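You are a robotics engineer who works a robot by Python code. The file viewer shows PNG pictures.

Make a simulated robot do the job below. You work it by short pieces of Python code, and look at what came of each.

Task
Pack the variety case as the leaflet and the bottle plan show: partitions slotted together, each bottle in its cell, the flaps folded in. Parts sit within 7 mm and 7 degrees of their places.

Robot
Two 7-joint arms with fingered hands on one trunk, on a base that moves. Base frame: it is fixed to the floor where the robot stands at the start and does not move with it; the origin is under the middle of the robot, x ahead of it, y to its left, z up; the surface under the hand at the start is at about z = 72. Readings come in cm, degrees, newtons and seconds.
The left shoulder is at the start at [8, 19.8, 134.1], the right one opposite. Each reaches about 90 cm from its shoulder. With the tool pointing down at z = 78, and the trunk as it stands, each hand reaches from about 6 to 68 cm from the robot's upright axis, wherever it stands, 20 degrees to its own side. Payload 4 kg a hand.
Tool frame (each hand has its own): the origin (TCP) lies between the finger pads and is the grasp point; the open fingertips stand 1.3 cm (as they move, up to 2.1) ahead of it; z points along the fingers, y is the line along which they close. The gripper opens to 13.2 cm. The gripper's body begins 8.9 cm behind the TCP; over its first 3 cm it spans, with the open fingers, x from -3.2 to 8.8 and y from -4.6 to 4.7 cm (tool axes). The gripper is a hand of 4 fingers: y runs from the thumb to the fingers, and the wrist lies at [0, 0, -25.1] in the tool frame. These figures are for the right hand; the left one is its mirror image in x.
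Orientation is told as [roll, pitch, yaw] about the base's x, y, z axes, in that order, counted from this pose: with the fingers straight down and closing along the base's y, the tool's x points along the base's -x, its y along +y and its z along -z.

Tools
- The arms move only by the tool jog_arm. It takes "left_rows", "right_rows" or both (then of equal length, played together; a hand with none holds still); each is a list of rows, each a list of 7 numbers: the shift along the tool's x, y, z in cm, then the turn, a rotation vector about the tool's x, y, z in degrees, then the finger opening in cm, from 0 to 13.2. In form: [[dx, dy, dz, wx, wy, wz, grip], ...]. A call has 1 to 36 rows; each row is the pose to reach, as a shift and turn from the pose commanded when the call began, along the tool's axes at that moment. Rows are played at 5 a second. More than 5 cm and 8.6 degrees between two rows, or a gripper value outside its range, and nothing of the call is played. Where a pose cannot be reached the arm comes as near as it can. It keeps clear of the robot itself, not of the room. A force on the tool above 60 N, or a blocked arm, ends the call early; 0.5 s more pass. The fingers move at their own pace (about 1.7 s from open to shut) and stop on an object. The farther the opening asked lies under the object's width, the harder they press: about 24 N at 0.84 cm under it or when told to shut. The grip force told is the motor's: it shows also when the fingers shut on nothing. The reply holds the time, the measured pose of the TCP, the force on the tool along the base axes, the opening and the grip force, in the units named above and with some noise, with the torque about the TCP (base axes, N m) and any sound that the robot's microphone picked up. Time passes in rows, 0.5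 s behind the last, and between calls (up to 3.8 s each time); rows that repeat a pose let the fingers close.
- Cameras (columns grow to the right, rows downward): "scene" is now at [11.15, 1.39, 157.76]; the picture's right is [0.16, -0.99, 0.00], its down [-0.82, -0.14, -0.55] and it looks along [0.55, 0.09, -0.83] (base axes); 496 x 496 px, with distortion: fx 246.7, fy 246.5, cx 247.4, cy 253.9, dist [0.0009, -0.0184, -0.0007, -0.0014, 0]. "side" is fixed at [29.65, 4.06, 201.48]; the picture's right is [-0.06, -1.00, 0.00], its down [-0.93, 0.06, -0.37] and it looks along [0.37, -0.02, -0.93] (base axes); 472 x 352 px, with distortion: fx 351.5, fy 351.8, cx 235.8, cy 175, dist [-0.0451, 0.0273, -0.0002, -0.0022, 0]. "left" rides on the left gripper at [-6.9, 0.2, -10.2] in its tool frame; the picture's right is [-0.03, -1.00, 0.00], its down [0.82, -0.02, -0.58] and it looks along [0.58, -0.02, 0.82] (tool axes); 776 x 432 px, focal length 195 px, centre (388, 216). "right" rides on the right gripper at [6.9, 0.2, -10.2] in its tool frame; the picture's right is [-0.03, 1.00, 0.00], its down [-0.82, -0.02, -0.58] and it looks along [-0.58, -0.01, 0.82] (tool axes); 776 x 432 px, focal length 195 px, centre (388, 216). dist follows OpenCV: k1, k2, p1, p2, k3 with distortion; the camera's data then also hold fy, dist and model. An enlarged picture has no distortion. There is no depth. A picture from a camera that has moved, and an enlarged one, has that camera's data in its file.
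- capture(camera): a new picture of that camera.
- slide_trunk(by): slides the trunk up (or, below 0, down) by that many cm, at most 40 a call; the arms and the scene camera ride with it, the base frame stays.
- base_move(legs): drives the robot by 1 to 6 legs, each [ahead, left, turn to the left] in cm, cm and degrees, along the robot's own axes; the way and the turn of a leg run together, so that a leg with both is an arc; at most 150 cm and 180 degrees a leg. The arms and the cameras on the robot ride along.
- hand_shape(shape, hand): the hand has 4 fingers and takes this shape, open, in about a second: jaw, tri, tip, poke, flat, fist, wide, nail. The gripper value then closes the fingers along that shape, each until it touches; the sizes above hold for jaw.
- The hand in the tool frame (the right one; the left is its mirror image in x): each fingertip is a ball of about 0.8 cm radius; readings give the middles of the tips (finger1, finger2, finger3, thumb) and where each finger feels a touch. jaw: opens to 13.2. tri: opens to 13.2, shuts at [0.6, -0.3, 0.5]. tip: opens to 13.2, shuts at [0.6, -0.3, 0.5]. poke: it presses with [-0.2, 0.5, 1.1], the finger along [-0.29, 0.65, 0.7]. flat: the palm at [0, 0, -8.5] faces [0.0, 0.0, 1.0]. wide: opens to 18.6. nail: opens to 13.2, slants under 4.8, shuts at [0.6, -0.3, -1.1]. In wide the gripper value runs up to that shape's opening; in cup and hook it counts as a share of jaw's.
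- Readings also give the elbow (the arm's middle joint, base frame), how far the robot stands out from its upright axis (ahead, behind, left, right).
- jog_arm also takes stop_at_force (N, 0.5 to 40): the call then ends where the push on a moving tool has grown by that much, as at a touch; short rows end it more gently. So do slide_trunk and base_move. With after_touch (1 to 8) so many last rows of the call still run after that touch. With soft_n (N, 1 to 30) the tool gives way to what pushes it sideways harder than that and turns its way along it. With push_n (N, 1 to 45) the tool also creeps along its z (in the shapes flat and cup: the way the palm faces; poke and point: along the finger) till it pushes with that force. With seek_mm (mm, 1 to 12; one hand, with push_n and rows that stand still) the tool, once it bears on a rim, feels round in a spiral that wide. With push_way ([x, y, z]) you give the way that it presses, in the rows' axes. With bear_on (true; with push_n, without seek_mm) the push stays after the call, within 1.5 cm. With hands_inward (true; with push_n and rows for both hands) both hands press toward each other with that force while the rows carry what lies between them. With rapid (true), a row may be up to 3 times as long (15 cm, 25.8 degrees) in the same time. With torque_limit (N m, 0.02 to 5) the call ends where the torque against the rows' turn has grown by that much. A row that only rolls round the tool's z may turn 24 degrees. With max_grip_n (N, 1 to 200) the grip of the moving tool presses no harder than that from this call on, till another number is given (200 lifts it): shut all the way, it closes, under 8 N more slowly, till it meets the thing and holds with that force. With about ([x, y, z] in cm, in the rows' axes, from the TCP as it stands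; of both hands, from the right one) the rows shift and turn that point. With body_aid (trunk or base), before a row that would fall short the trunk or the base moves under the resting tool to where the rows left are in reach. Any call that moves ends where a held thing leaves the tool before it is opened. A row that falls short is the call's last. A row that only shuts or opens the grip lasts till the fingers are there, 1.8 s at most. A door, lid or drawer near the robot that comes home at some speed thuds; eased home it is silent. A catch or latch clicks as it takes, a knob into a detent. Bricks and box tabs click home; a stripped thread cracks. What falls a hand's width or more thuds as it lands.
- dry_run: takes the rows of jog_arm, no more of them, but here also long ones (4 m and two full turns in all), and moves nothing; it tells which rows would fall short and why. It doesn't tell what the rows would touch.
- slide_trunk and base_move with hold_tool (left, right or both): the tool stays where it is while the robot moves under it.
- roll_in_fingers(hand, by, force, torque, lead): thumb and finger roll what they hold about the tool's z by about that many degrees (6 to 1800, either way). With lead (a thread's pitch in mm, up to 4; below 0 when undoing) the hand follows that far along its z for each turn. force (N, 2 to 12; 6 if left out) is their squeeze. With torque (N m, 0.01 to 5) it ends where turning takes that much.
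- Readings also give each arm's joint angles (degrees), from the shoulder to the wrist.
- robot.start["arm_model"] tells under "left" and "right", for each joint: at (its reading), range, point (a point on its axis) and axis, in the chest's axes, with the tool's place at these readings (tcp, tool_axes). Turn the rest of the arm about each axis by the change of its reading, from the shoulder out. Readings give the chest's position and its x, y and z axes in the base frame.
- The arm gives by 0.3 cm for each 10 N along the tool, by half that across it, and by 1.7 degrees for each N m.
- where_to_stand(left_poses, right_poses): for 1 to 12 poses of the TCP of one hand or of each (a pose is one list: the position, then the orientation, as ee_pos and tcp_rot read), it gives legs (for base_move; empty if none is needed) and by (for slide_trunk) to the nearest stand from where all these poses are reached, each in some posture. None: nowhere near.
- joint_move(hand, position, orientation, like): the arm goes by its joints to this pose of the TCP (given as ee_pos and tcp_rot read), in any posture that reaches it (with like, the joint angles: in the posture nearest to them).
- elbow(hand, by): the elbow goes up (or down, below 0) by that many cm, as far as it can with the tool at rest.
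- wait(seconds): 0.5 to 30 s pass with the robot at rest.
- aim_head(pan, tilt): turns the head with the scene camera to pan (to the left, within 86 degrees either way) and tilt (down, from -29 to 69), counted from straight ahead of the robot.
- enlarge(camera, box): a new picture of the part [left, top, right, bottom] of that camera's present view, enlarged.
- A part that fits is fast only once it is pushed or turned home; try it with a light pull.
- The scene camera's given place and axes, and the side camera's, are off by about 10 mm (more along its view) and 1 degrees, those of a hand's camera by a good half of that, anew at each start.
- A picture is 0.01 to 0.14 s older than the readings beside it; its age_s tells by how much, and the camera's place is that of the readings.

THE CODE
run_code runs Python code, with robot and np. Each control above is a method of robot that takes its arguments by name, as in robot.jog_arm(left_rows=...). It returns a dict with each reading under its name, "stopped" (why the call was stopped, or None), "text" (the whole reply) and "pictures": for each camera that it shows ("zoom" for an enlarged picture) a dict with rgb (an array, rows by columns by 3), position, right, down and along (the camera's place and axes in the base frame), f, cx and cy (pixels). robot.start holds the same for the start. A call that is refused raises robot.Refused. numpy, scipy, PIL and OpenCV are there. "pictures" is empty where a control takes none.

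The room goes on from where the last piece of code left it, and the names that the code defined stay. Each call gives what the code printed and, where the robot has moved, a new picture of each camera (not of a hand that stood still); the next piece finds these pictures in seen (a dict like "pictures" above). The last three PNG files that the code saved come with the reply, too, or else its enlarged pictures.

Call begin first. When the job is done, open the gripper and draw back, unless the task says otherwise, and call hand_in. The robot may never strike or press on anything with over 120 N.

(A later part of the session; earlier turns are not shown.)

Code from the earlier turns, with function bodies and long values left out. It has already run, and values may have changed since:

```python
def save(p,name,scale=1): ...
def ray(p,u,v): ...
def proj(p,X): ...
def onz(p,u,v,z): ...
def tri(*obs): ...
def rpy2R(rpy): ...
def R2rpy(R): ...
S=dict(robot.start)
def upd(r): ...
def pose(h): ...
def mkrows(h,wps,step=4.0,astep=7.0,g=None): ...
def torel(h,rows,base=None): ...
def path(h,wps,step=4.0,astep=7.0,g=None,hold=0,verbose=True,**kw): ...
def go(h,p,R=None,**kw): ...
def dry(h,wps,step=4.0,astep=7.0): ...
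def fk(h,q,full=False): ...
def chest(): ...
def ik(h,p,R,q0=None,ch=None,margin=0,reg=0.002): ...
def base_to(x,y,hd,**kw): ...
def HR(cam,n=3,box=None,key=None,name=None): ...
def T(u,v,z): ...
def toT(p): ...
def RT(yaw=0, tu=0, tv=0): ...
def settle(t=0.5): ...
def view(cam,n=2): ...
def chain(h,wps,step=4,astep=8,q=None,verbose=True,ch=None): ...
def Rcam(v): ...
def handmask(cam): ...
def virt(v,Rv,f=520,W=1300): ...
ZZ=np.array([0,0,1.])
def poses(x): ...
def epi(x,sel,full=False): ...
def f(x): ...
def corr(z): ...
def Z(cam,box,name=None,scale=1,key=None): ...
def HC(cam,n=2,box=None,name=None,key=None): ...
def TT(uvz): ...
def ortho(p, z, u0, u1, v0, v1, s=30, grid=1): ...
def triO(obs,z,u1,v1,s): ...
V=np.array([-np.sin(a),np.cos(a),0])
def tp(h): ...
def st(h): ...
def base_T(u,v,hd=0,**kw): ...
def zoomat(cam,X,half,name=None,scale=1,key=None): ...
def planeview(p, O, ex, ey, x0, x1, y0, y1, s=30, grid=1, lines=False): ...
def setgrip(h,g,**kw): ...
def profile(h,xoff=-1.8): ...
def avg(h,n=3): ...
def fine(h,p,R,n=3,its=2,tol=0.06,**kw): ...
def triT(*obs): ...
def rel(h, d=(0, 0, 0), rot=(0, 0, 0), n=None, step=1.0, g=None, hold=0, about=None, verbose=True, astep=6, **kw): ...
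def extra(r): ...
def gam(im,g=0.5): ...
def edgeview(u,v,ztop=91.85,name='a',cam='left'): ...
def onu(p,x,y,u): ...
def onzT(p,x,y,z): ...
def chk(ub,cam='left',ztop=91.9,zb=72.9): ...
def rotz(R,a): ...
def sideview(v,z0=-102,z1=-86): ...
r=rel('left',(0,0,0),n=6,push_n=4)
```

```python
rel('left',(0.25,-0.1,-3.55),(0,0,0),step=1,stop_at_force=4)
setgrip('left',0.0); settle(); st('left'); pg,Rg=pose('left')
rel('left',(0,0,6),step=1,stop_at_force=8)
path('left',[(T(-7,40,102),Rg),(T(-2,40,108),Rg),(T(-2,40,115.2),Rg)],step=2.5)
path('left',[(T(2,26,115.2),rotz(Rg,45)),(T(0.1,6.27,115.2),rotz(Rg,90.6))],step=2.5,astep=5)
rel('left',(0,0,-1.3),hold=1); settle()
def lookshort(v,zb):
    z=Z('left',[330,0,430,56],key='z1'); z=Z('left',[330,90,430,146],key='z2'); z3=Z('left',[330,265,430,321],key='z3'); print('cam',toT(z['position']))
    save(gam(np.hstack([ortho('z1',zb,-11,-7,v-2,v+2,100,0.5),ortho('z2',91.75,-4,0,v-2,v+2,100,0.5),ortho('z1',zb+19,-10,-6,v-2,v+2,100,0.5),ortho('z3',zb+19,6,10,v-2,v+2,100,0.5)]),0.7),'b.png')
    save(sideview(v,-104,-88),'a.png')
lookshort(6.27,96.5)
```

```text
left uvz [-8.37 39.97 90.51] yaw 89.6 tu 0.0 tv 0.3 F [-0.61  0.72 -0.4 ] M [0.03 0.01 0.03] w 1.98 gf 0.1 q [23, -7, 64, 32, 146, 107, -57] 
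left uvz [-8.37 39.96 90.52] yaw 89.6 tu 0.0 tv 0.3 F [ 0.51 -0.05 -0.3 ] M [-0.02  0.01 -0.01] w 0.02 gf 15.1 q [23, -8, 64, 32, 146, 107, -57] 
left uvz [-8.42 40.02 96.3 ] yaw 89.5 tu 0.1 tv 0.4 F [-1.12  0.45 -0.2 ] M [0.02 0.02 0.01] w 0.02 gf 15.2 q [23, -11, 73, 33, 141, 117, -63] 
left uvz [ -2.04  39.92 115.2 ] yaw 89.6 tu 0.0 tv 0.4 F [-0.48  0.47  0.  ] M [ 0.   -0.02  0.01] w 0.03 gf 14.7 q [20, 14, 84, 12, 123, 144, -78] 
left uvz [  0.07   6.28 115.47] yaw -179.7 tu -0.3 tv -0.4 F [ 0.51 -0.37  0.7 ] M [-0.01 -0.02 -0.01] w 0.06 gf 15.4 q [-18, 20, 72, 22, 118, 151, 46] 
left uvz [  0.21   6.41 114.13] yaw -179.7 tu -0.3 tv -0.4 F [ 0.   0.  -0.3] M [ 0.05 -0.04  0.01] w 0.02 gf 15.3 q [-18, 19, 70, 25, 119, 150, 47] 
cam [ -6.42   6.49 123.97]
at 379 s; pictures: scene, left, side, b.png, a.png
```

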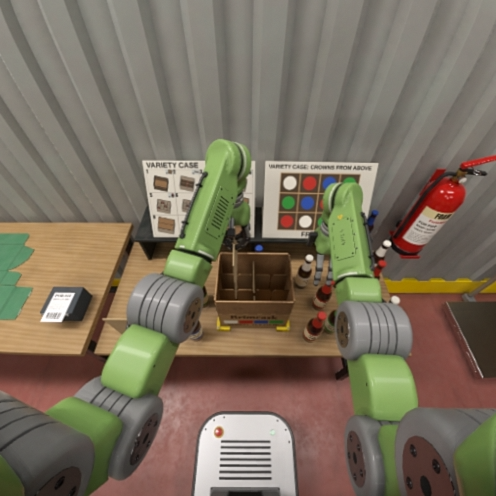

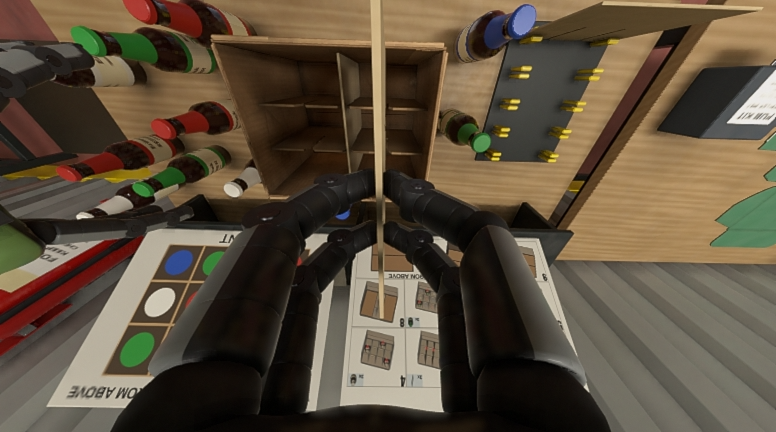

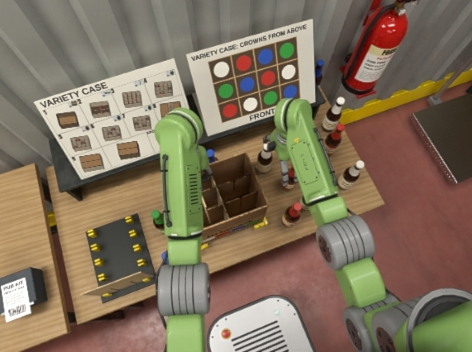

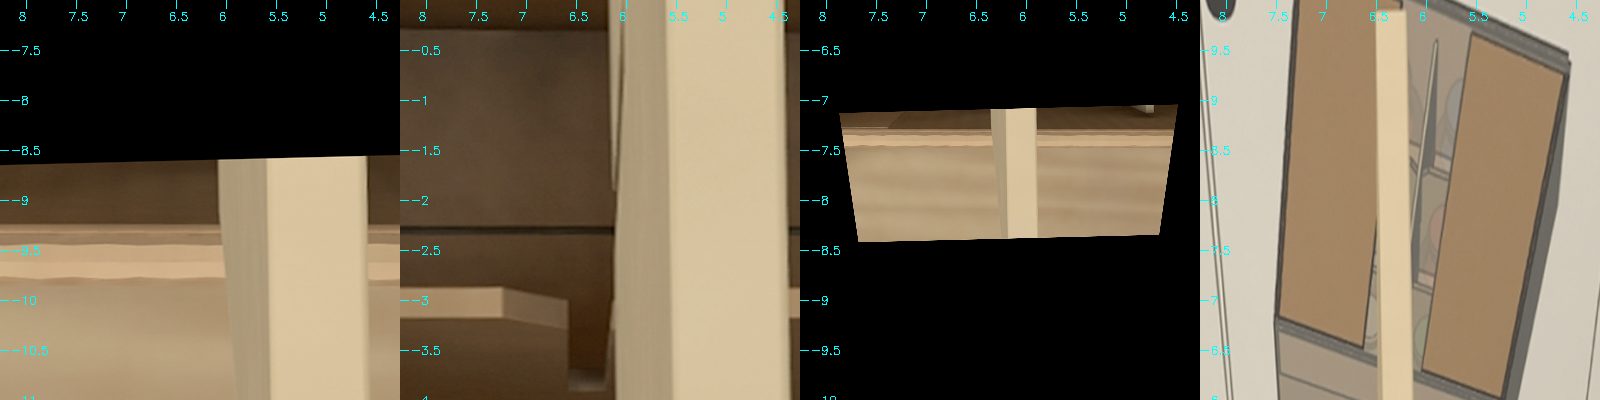

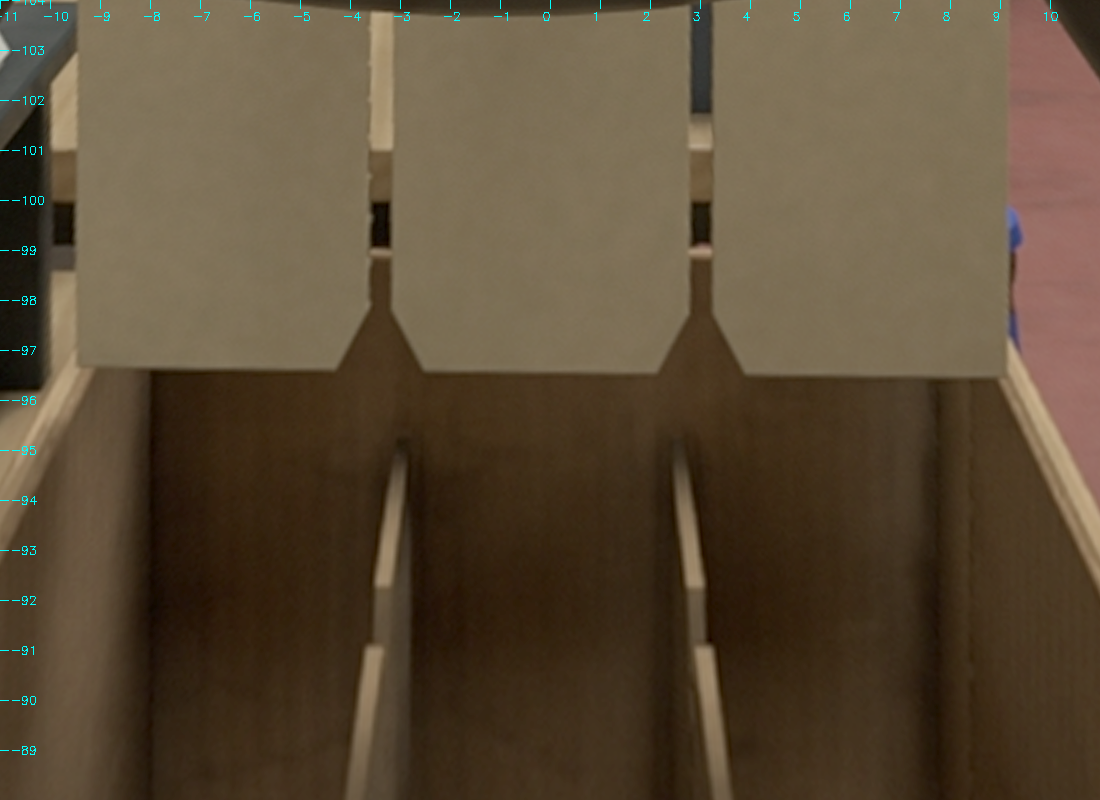

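```python
rel('left',(-0.08,0.17,0),(0.3,0,-1.0),hold=2)
r=rel('left',(0,0,-4.3),step=0.3,stop_at_force=2); settle()
lookshort(6.27,92.2)
```

```text
left uvz [  0.06   6.57 114.21] yaw 179.4 tu -0.6 tv 0.1 F [-0.51  0.37 -0.8 ] M [ 0.02 -0.01  0.02] w 0.02 gf 14.6 q [-18, 19, 70, 24, 118, 150, 46] 
left uvz [  0.01   6.39 109.81] yaw 179.4 tu -0.6 tv 0.1 F [-0.33  0.63  0.1 ] M [-0.01 -0.03  0.02] w 0.02 gf 14.8 q [-18, 16, 65, 29, 124, 142, 52] 
cam [ -6.49   6.49 119.56]
at 384 s; pictures: scene, left, side, b.png, a.png
```

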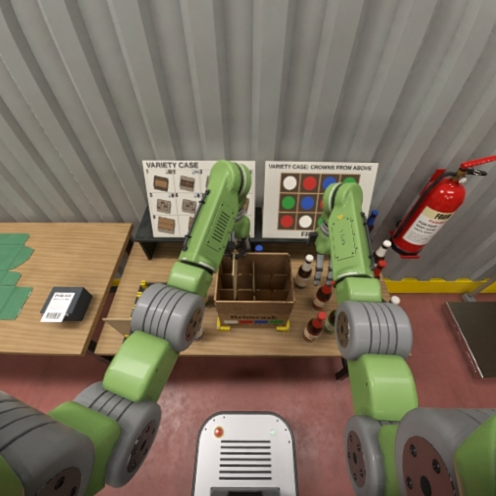

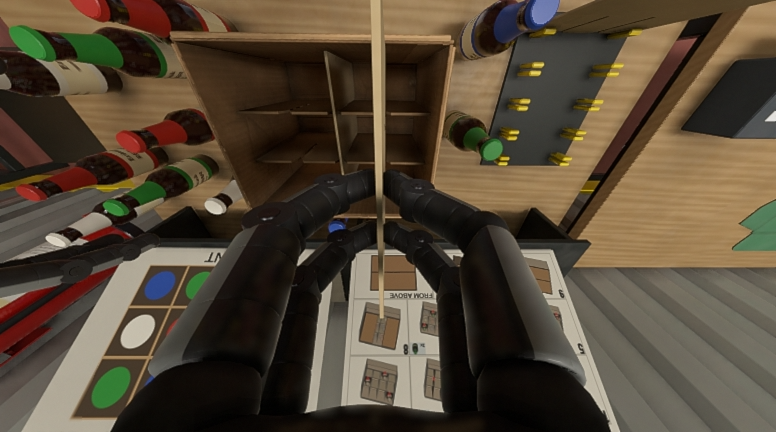

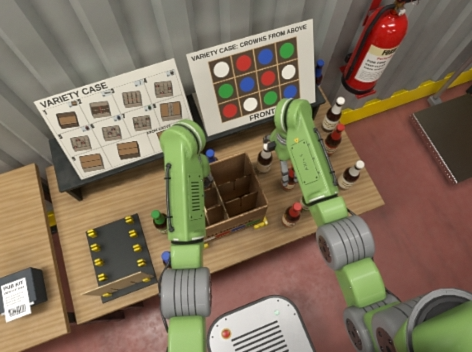

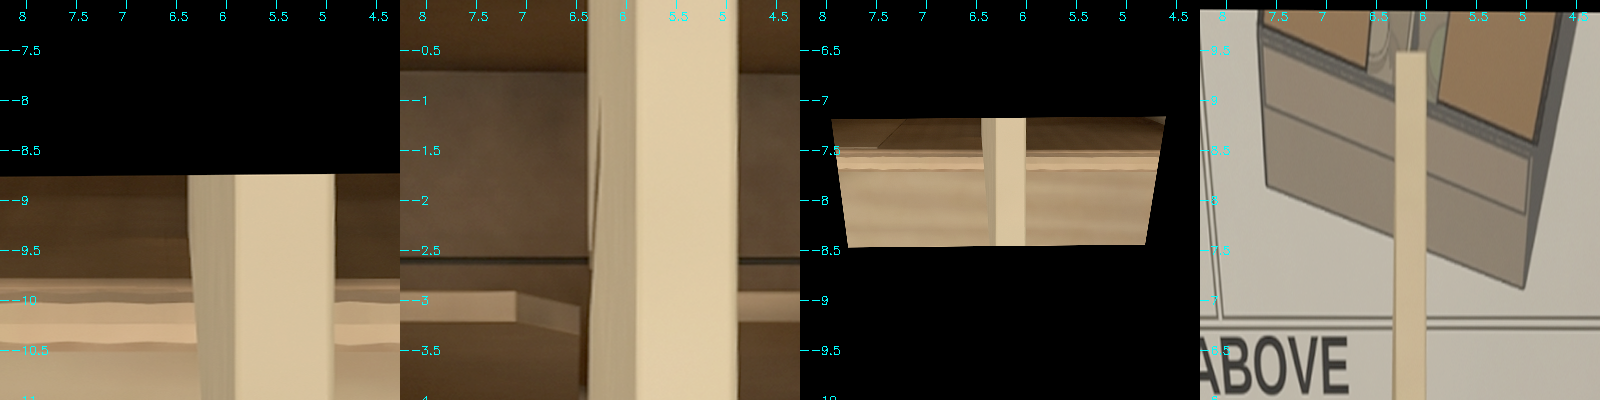

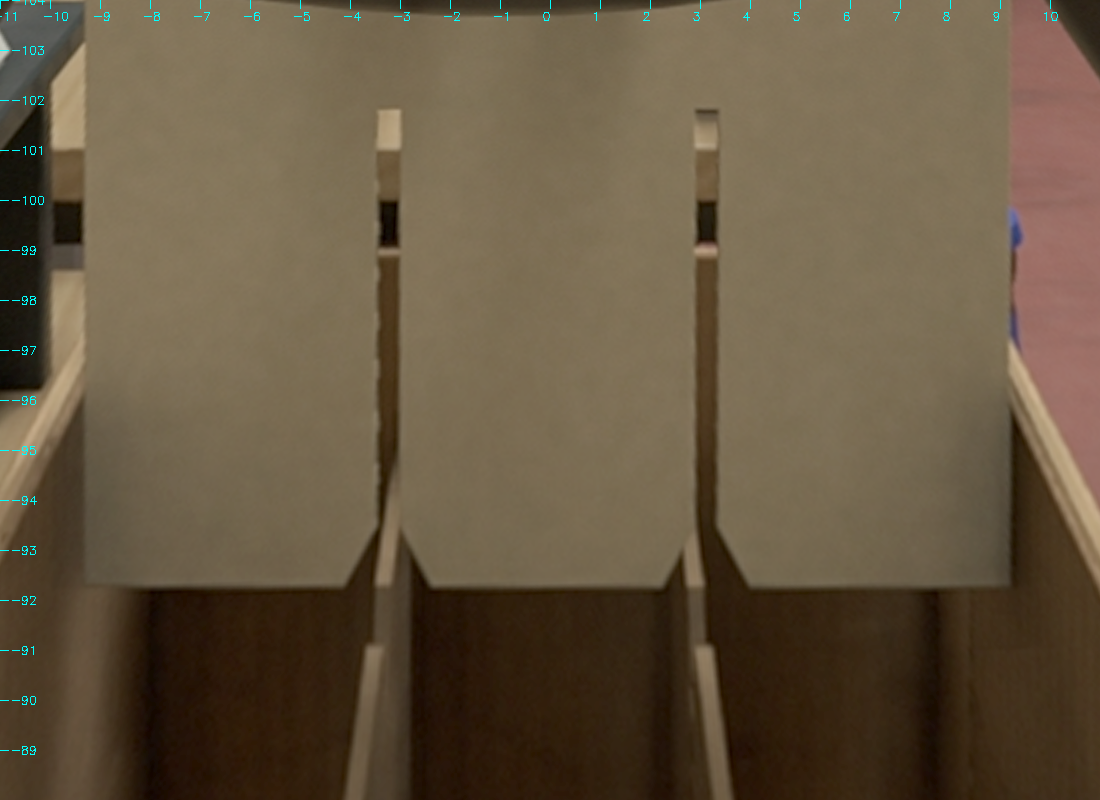

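```python
def slotdown():
    r=rel('left',(0,0,-9),step=0.3,stop_at_force=3)
    if r['stopped']: return False
    r=rel('left',(0,0,-tp('left')[2]+90.7),step=0.32,stop_at_force=4)
    if r['stopped']: return False
    r=rel('left',(0,0,-1.5),step=0.1,stop_at_force=4); settle(); print(S['left_mean force'])
    return True
rel('left',(0.12,0.0,-0.1),hold=1)
ok=slotdown(); print(ok)
save(sideview(6.27),'a.png')
```

```text
left uvz [  0.19   6.47 109.68] yaw 179.4 tu -0.6 tv 0.1 F [-0.21 -0.35 -0.7 ] M [-0.01  0.01  0.01] w 0.02 gf 14.9 q [-18, 16, 64, 29, 125, 142, 52] 
left uvz [  0.19   6.54 100.63] yaw 179.4 tu -0.6 tv 0.1 F [-1.49  0.26 -0.2 ] M [-0.01 -0.01 -0.01] w 0.02 gf 14.9 q [-18, 15, 50, 37, 135, 128, 62] 
left uvz [ 0.14  6.61 90.76] yaw 179.4 tu -0.4 tv 0.0 F [-0.07  0.44 -0.2 ] M [-0.02 -0.   -0.02] w 0.02 gf 15.2 q [-18, 21, 32, 36, 145, 108, 73] 
left uvz [ 0.23  6.53 90.08] yaw 179.4 tu -0.4 tv 0.2 F [-0.25 -0.13 -0.2 ] M [ 0.02  0.02 -0.01] w 0.03 gf 15.1 q [-18, 22, 30, 36, 146, 107, 73] stopped in row 11 (left hand): the force on the tool changed by as much as was asked; the commanded pose now lies on the row's line, as far along as the tool got
   >> stopped in row 11 (left hand): the force on the tool changed by as much as was asked; the commanded pose now lies on the row's line, as far along as the tool got
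[0.36, 0.36, -0.23]
True
at 401 s; pictures: scene, left, side, a.png
```

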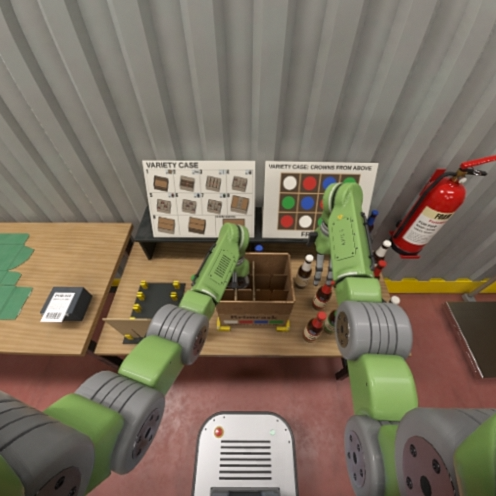

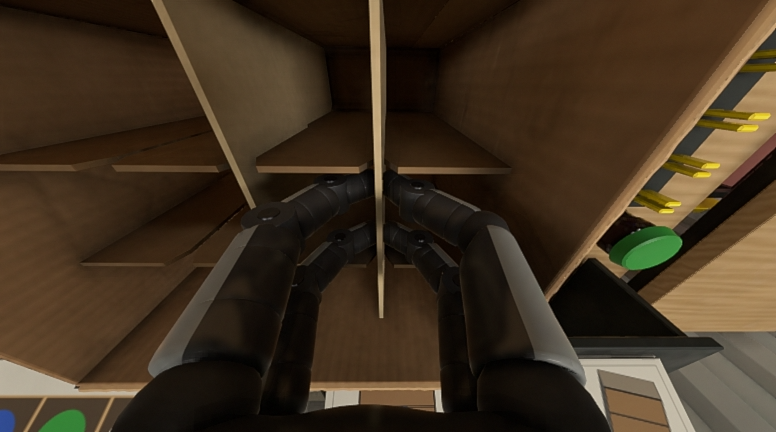

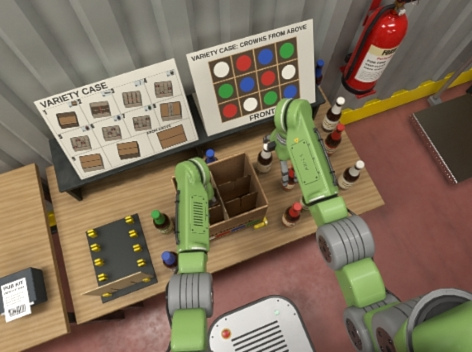

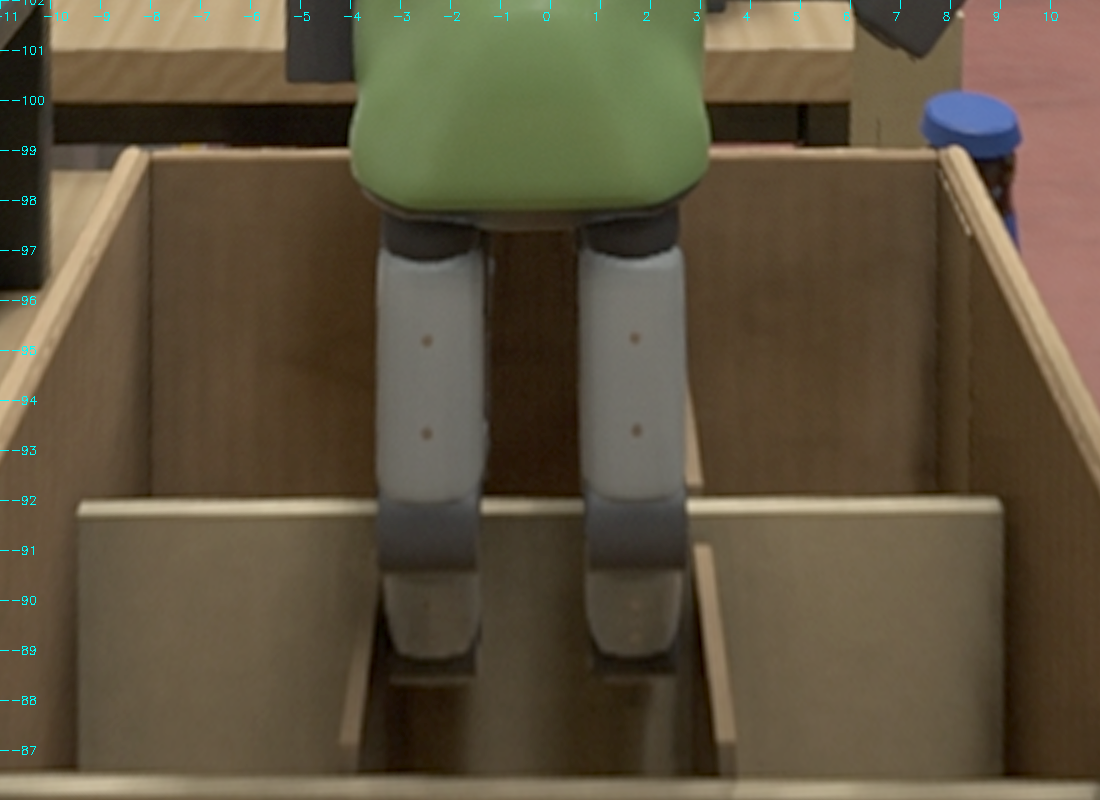

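```python
r=rel('left',(0,0,0),n=6,push_n=4); print(S.get('left_mean force'))
setgrip('left',0.8); setgrip('left',1.4)
rel('left',(0,-0.1,6),step=1); rel('left',(0,0,9),step=2.5)
go('right',T(0,-24,104),RT(90))
path('left',[(T(-2,22,104),RT(135)),(T(-14.1,39.9,99),RT(90))],g=2.0)
go('left',T(-14.1,39.9,94.5),RT(89.6,0,0.3),hold=1); go('left',T(-14.1,39.9,94),RT(89.6,0,0.3),hold=1)
edgeview(-14.2,39.9)
```

```text
left uvz [ 0.38  6.49 89.95] yaw 179.4 tu -0.2 tv 0.0 F [ 0.27 -0.82  4.2 ] M [-0.    0.02  0.02] w 0.04 gf 15.3 q [-18, 22, 30, 36, 146, 106, 74] 
[-0.07, -0.14, 2.48]
left uvz [ 0.22  6.3  95.86] yaw 179.2 tu -0.4 tv 0.1 F [-0.35 -0.1  -1.3 ] M [ 0.03  0.01 -0.01] w 1.58 gf 0.0 q [-18, 18, 40, 39, 140, 119, 67] 
left uvz [  0.35   6.39 104.82] yaw 179.3 tu -0.4 tv 0.0 F [ 0.61 -0.72  0.2 ] M [0.   0.04 0.  ] w 1.58 gf 0.0 q [-18, 16, 53, 37, 129, 136, 56] 
right uvz [  0.13 -24.09 103.9 ] yaw 89.9 tu 0.2 tv 0.1 F [-0.1   0.03  0.4 ] M [ 0.03 -0.01  0.01] w 13.19 gf 0.0 q [8, 6, 77, 17, 137, 123, -51] 
left uvz [-14.22  40.22  99.08] yaw 90.0 tu 0.2 tv -0.1 F [ 0.64 -0.62 -0.6 ] M [ 0.02 -0.02  0.01] w 2.16 gf 0.1 q [27, -28, 86, 42, 137, 124, -70] 
left uvz [-14.09  39.84  94.27] yaw 89.5 tu -0.1 tv 0.5 F [0.27 0.86 0.  ] M [0.03 0.   0.  ] w 2.16 gf 0.0 q [26, -25, 78, 42, 140, 117, -66] 
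left uvz [-14.04  39.95  94.14] yaw 89.5 tu -0.2 tv 0.5 F [ 0.26 -0.19 -0.3 ] M [ 0.   -0.02 -0.04] w 2.16 gf 0.1 q [26, -25, 78, 42, 141, 116, -66] 
cam [-13.58  46.42 103.94] tcp [-14.04  39.95  94.14]
at 416 s; pictures: scene, right, left, side, a.png
```

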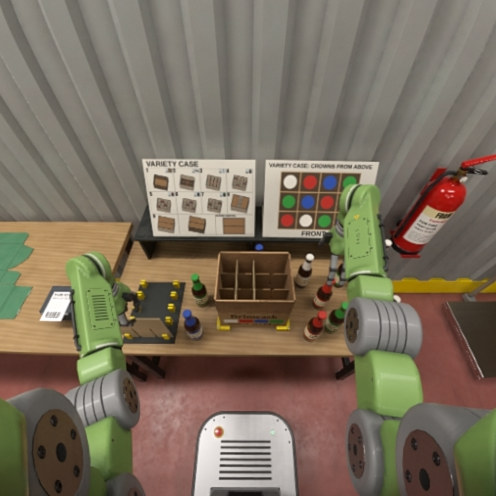

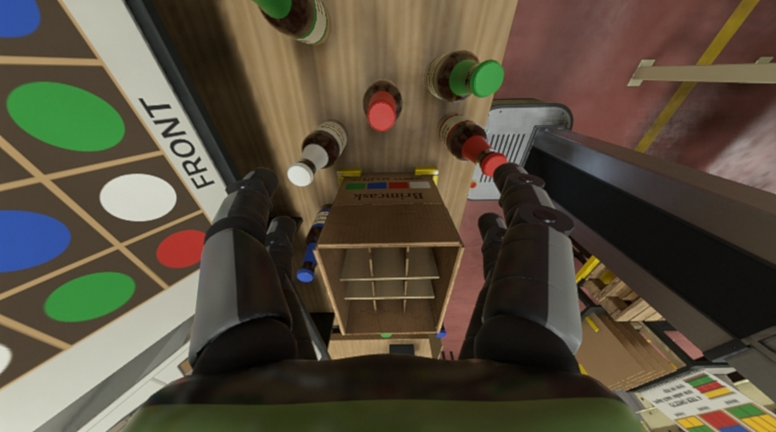

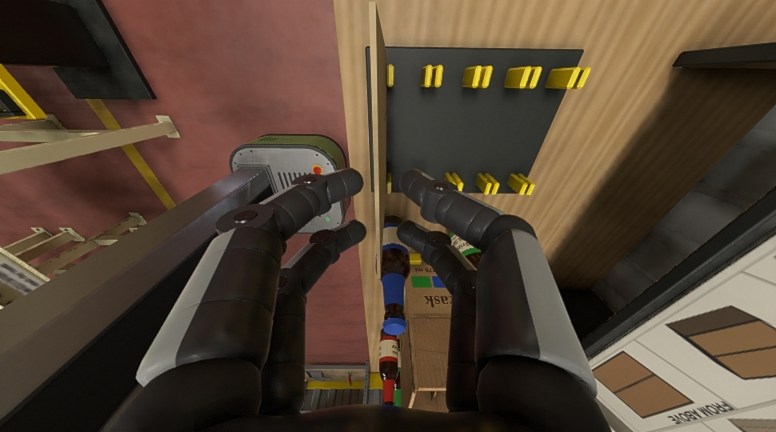

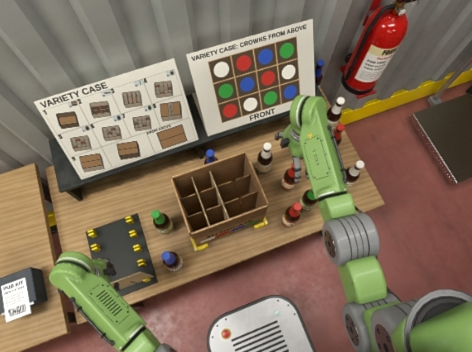

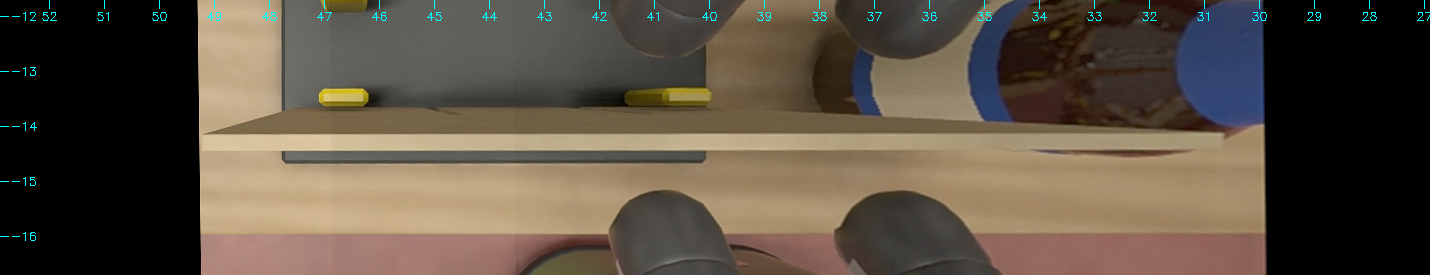

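```python
rel('left',(0.03,0.05,-3.6),(0,0,0),step=1,stop_at_force=4)
setgrip('left',0.0); settle(); st('left'); pg,Rg=pose('left')
rel('left',(0,0,6),step=1,stop_at_force=8)
path('left',[(T(-10,40,100),Rg),(T(-2,40,108),Rg),(T(-2,40,115.2),Rg)],step=2.5)
wps=[(T(2,24,115.2),rotz(Rg,45)),(T(0.1,-6.27,115.2),rotz(Rg,90.0))]
print(dry('left',wps+[(T(0.1,-6.27,89.8),rotz(Rg,90.0))]))
```

```text
left uvz [-14.11  39.92  90.44] yaw 89.5 tu -0.2 tv 0.5 F [-0.14 -0.79 -0.7 ] M [ 0.   -0.02 -0.02] w 2.16 gf 0.0 q [26, -23, 72, 42, 144, 110, -62] 
left uvz [-14.1   39.91  90.46] yaw 89.5 tu -0.2 tv 0.5 F [0.24 0.76 0.3 ] M [-0.01  0.   -0.01] w 0.24 gf 14.8 q [26, -23, 72, 42, 144, 110, -62] 
left uvz [-14.28  39.82  96.38] yaw 89.4 tu -0.1 tv -0.1 F [-0.38  0.12  0.3 ] M [ 0.01 -0.01 -0.02] w 0.25 gf 15.1 q [26, -27, 82, 43, 138, 121, -69] 
left uvz [ -1.93  40.06 115.34] yaw 89.4 tu 0.1 tv 0.9 F [-0.1   0.35 -0.9 ] M [-0.03 -0.01  0.02] w 0.29 gf 15.3 q [20, 15, 84, 13, 122, 145, -78] 
every row is in reach
left fingertips at the last pose, as now bent (base frame): [[66.2, -0.3, 89.5], [69.6, 0.8, 89.4], [69.3, 2.1, 89.4], [65.8, 0.9, 89.5]]
at 426 s; pictures: scene, left, side
```

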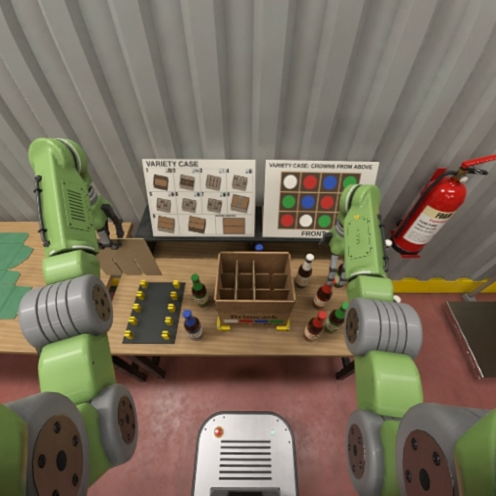

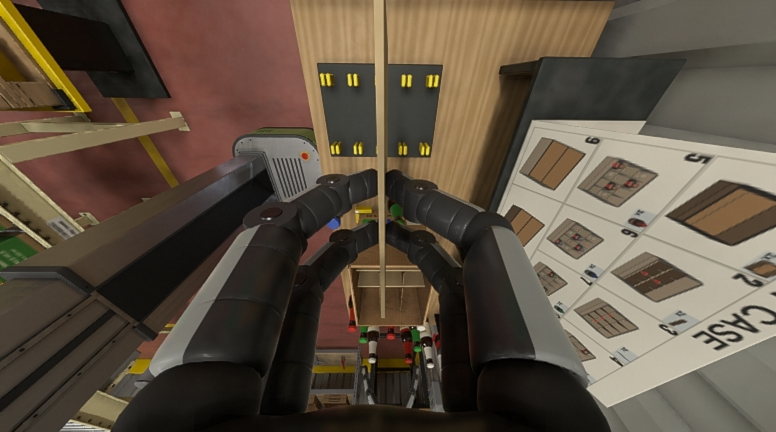

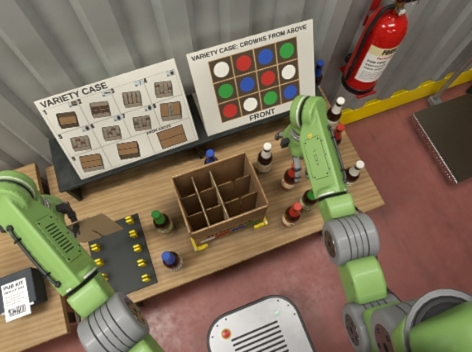

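```python
path('left',wps,step=2.5,astep=5)
rel('left',(0,0,-1.3),hold=1); settle()
lookshort(-6.27,96.5)
```

```text
left uvz [  0.45  -6.36 115.29] yaw 179.7 tu -0.7 tv -0.5 F [-0.56 -0.45  0.2 ] M [ 0.04 -0.01  0.  ] w 0.33 gf 15.2 q [-30, 39, 45, 28, 121, 148, 60] 
left uvz [  0.19  -6.22 114.05] yaw 179.7 tu -0.7 tv -0.6 F [-0.48  0.47 -0.1 ] M [ 0.01 -0.    0.01] w 0.33 gf 15.0 q [-30, 38, 44, 30, 122, 147, 61] 
cam [ -6.13  -6.03 123.92]
at 433 s; pictures: scene, right, left, side, b.png, a.png
```

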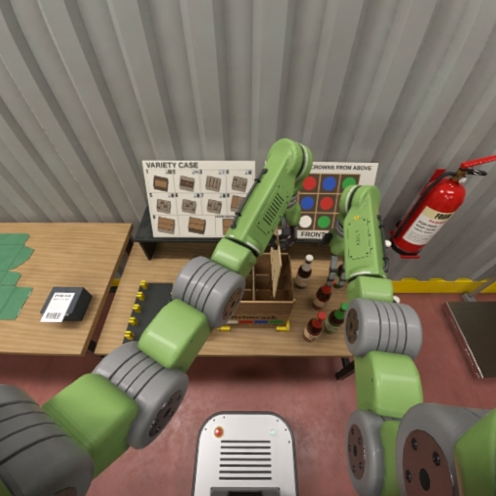

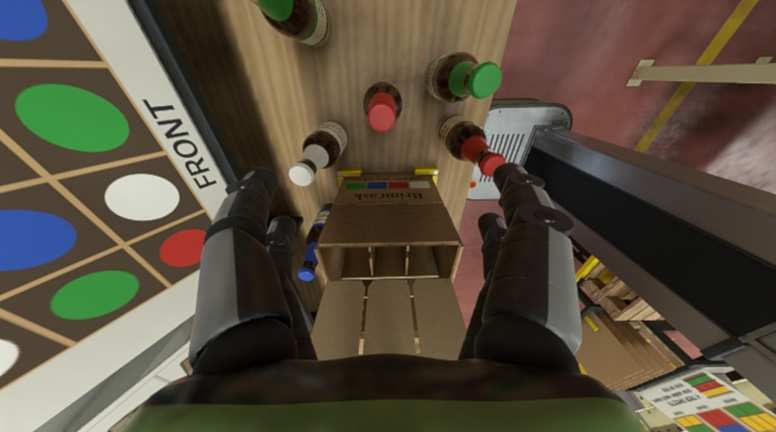

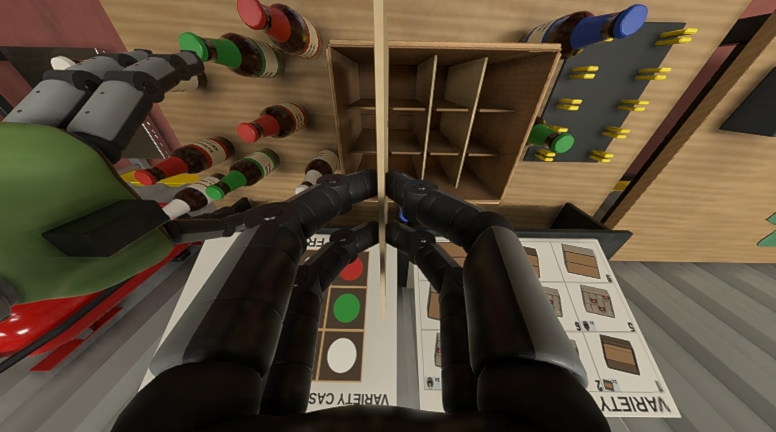

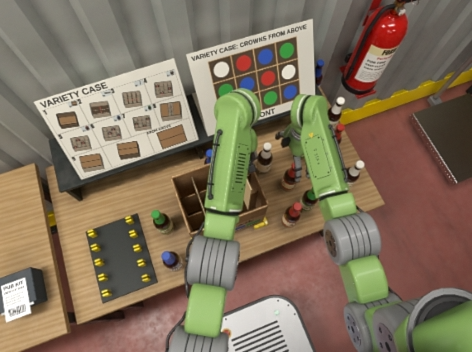

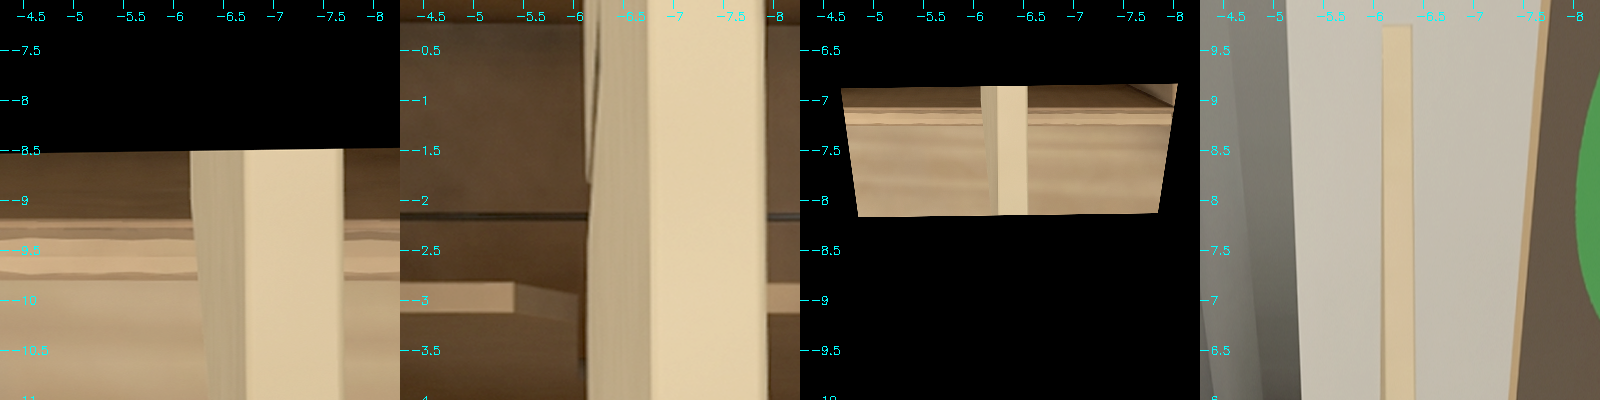

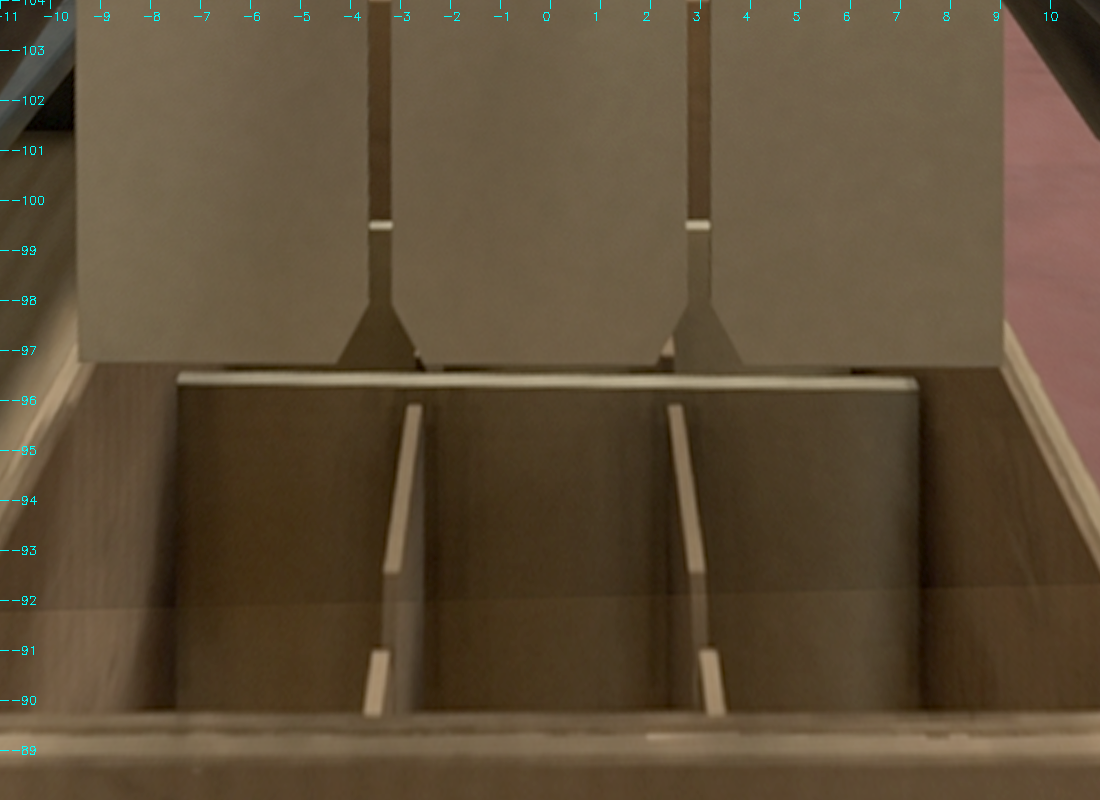

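```python
rel('left',(-0.12,0.03,0),(-0.15,0,-0.5),hold=2)
r=rel('left',(0,0,-4.4),step=0.3,stop_at_force=2)
if not r['stopped']: print(slotdown())
save(sideview(-6.27),'a.png')
```

```text
left uvz [  0.3   -6.13 113.98] yaw 179.3 tu -0.8 tv -0.5 F [ 0.49 -0.78 -0.3 ] M [ 0.04 -0.03  0.  ] w 0.33 gf 14.5 q [-30, 38, 44, 30, 122, 147, 60] 
left uvz [  0.23  -6.11 109.64] yaw 179.3 tu -0.8 tv -0.5 F [ 0.73 -0.33  0.1 ] M [0.01 0.03 0.  ] w 0.33 gf 15.0 q [-30, 36, 38, 35, 127, 140, 65] 
left uvz [  0.28  -6.31 100.58] yaw 179.3 tu -0.9 tv -0.5 F [ 0.51 -0.05 -0.9 ] M [ 0.01  0.01 -0.01] w 0.33 gf 14.8 q [-30, 37, 23, 39, 138, 123, 76] 
left uvz [ 0.26 -6.23 90.79] yaw 179.3 tu -0.8 tv -0.5 F [-0.26  0.19 -0.2 ] M [-0.01 -0.02  0.03] w 0.33 gf 14.8 q [-30, 46, 5, 31, 150, 99, 89] 
left uvz [ 0.31 -6.21 90.12] yaw 179.3 tu -0.8 tv -0.5 F [ 0.1  -0.35 -0.6 ] M [-0.04 -0.01  0.04] w 0.29 gf 15.2 q [-30, 48, 3, 30, 151, 97, 90] stopped in row 10 (left hand): the force on the tool changed by as much as was asked; the commanded pose now lies on the row's line, as far along as the tool got
   >> stopped in row 10 (left hand): the force on the tool changed by as much as was asked; the commanded pose now lies on the row's line, as far along as the tool got
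[-0.31, 0.26, -0.48]
True
at 453 s; pictures: scene, left, side, a.png
```

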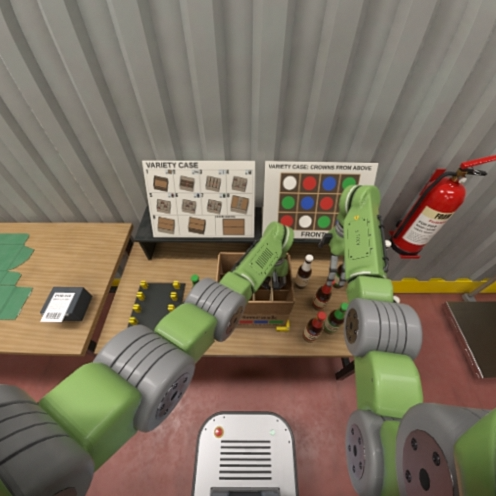

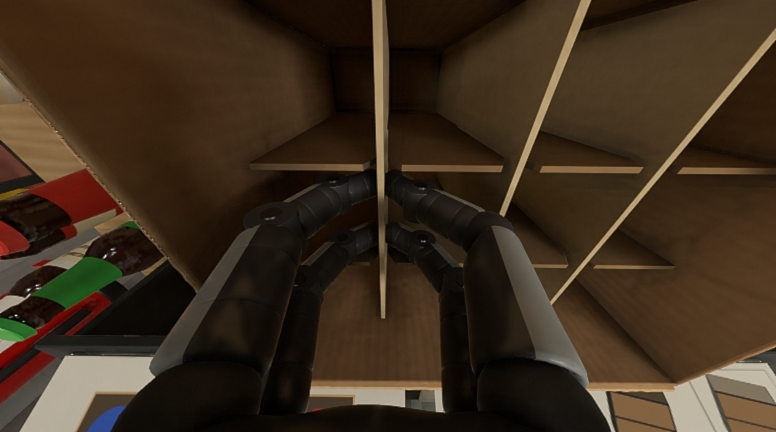

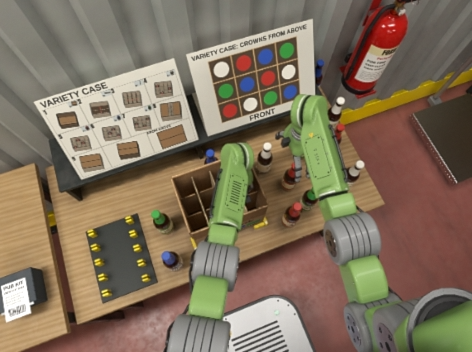

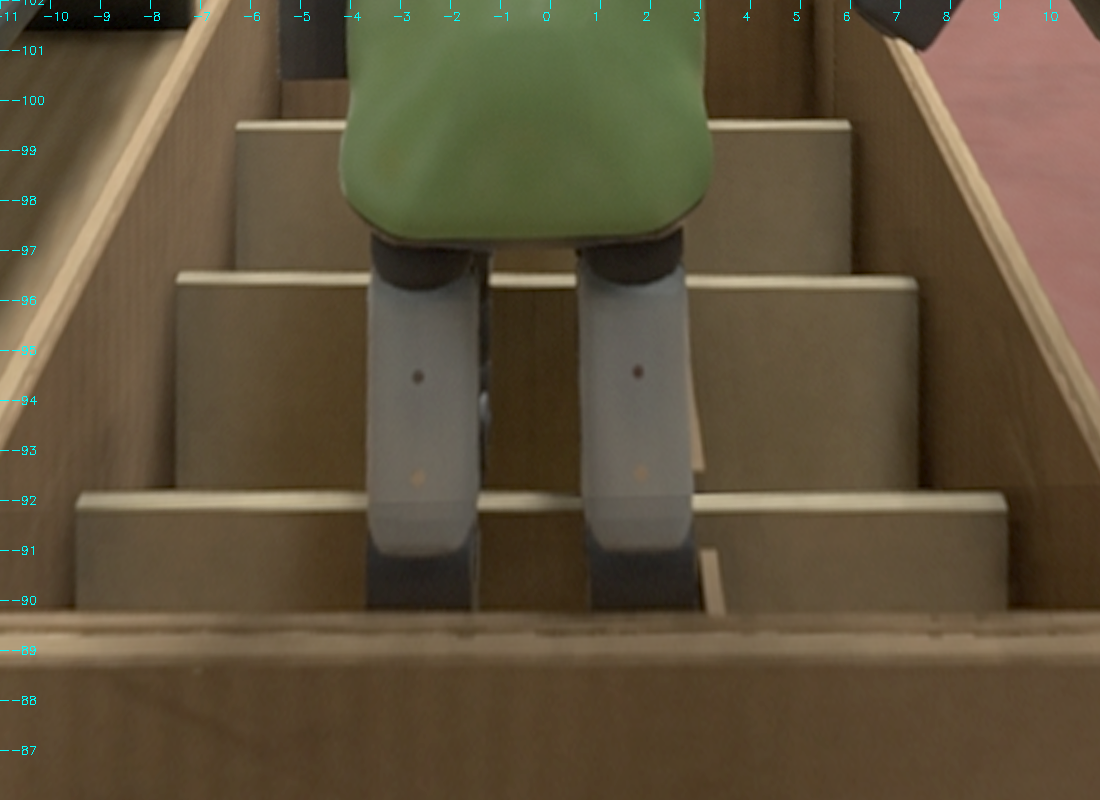

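```python
r=rel('left',(0,0,0),n=6,push_n=4); print(S.get('left_mean force'))
setgrip('left',0.8); setgrip('left',1.4)
rel('left',(0,0.1,6),step=1); rel('left',(0,0,9),step=2.5)
go('left',T(3,0,108),RT(180),g=10); settle()
z=HC('left',3,box=[200,0,576,284],key='c1')
save(gam(ortho('c1',91.8,-11,11,-14,14,40,1),0.7),'a.png')
go('left',T(-6,33,106),RT(150)); settle()
go('right',T(-6,-40,106),RT(0)); settle()
z=zoomat('scene',T(-12.7,-21.5,82),30,key='bt',scale=2)
zz=zoomat('right',T(8.7,-48.7,84),90,key='bt2',scale=1)
save(gam(planeview('bt',TT([-12.7,-21.5,0]),-V,-ZZ,-5,5,-94,-70,40,1,True),0.7),'b.png')
```

```text
left uvz [ 0.35 -6.22 89.95] yaw 179.3 tu -0.7 tv -0.6 F [-0.73  0.33  3.3 ] M [-0.01  0.04  0.03] w 0.29 gf 15.1 q [-30, 49, 2, 29, 152, 95, 90] 
[-0.61, -0.05, 2.55]
left uvz [ 0.09 -6.01 95.86] yaw 179.3 tu -0.9 tv -0.6 F [-0.38 -0.2  -0.3 ] M [ 0.02 -0.03 -0.01] w 1.34 gf 0.1 q [-30, 39, 16, 38, 143, 114, 82] 
left uvz [  0.12  -6.03 104.93] yaw 179.3 tu -0.7 tv -0.5 F [-0.36  0.85  0.3 ] M [ 0.03 -0.01  0.02] w 1.34 gf 0.0 q [-30, 36, 29, 40, 132, 133, 70] 
left uvz [  2.91  -0.08 108.1 ] yaw 179.8 tu -0.3 tv 0.0 F [-0.51  0.37 -0.2 ] M [-0.01  0.01  0.  ] w 8.23 gf 0.2 q [-23, 35, 36, 38, 127, 139, 60] 
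left uvz [ -5.94  32.89 105.86] yaw 150.2 tu 0.3 tv -0.1 F [ 0.88  0.46 -0.5 ] M [ 0.02 -0.02 -0.05] w 9.97 gf 0.0 q [14, -8, 76, 44, 124, 143, -10] 
right uvz [ -6.   -39.97 106.05] yaw -0.2 tu 0.0 tv 0.3 F [-0.85 -0.05 -0.3 ] M [0.01 0.02 0.  ] w 13.19 gf 0.0 q [28, 4, 73, 28, 130, 134, 12]
at 470 s; pictures: scene, right, left, side, a.png, b.png
```

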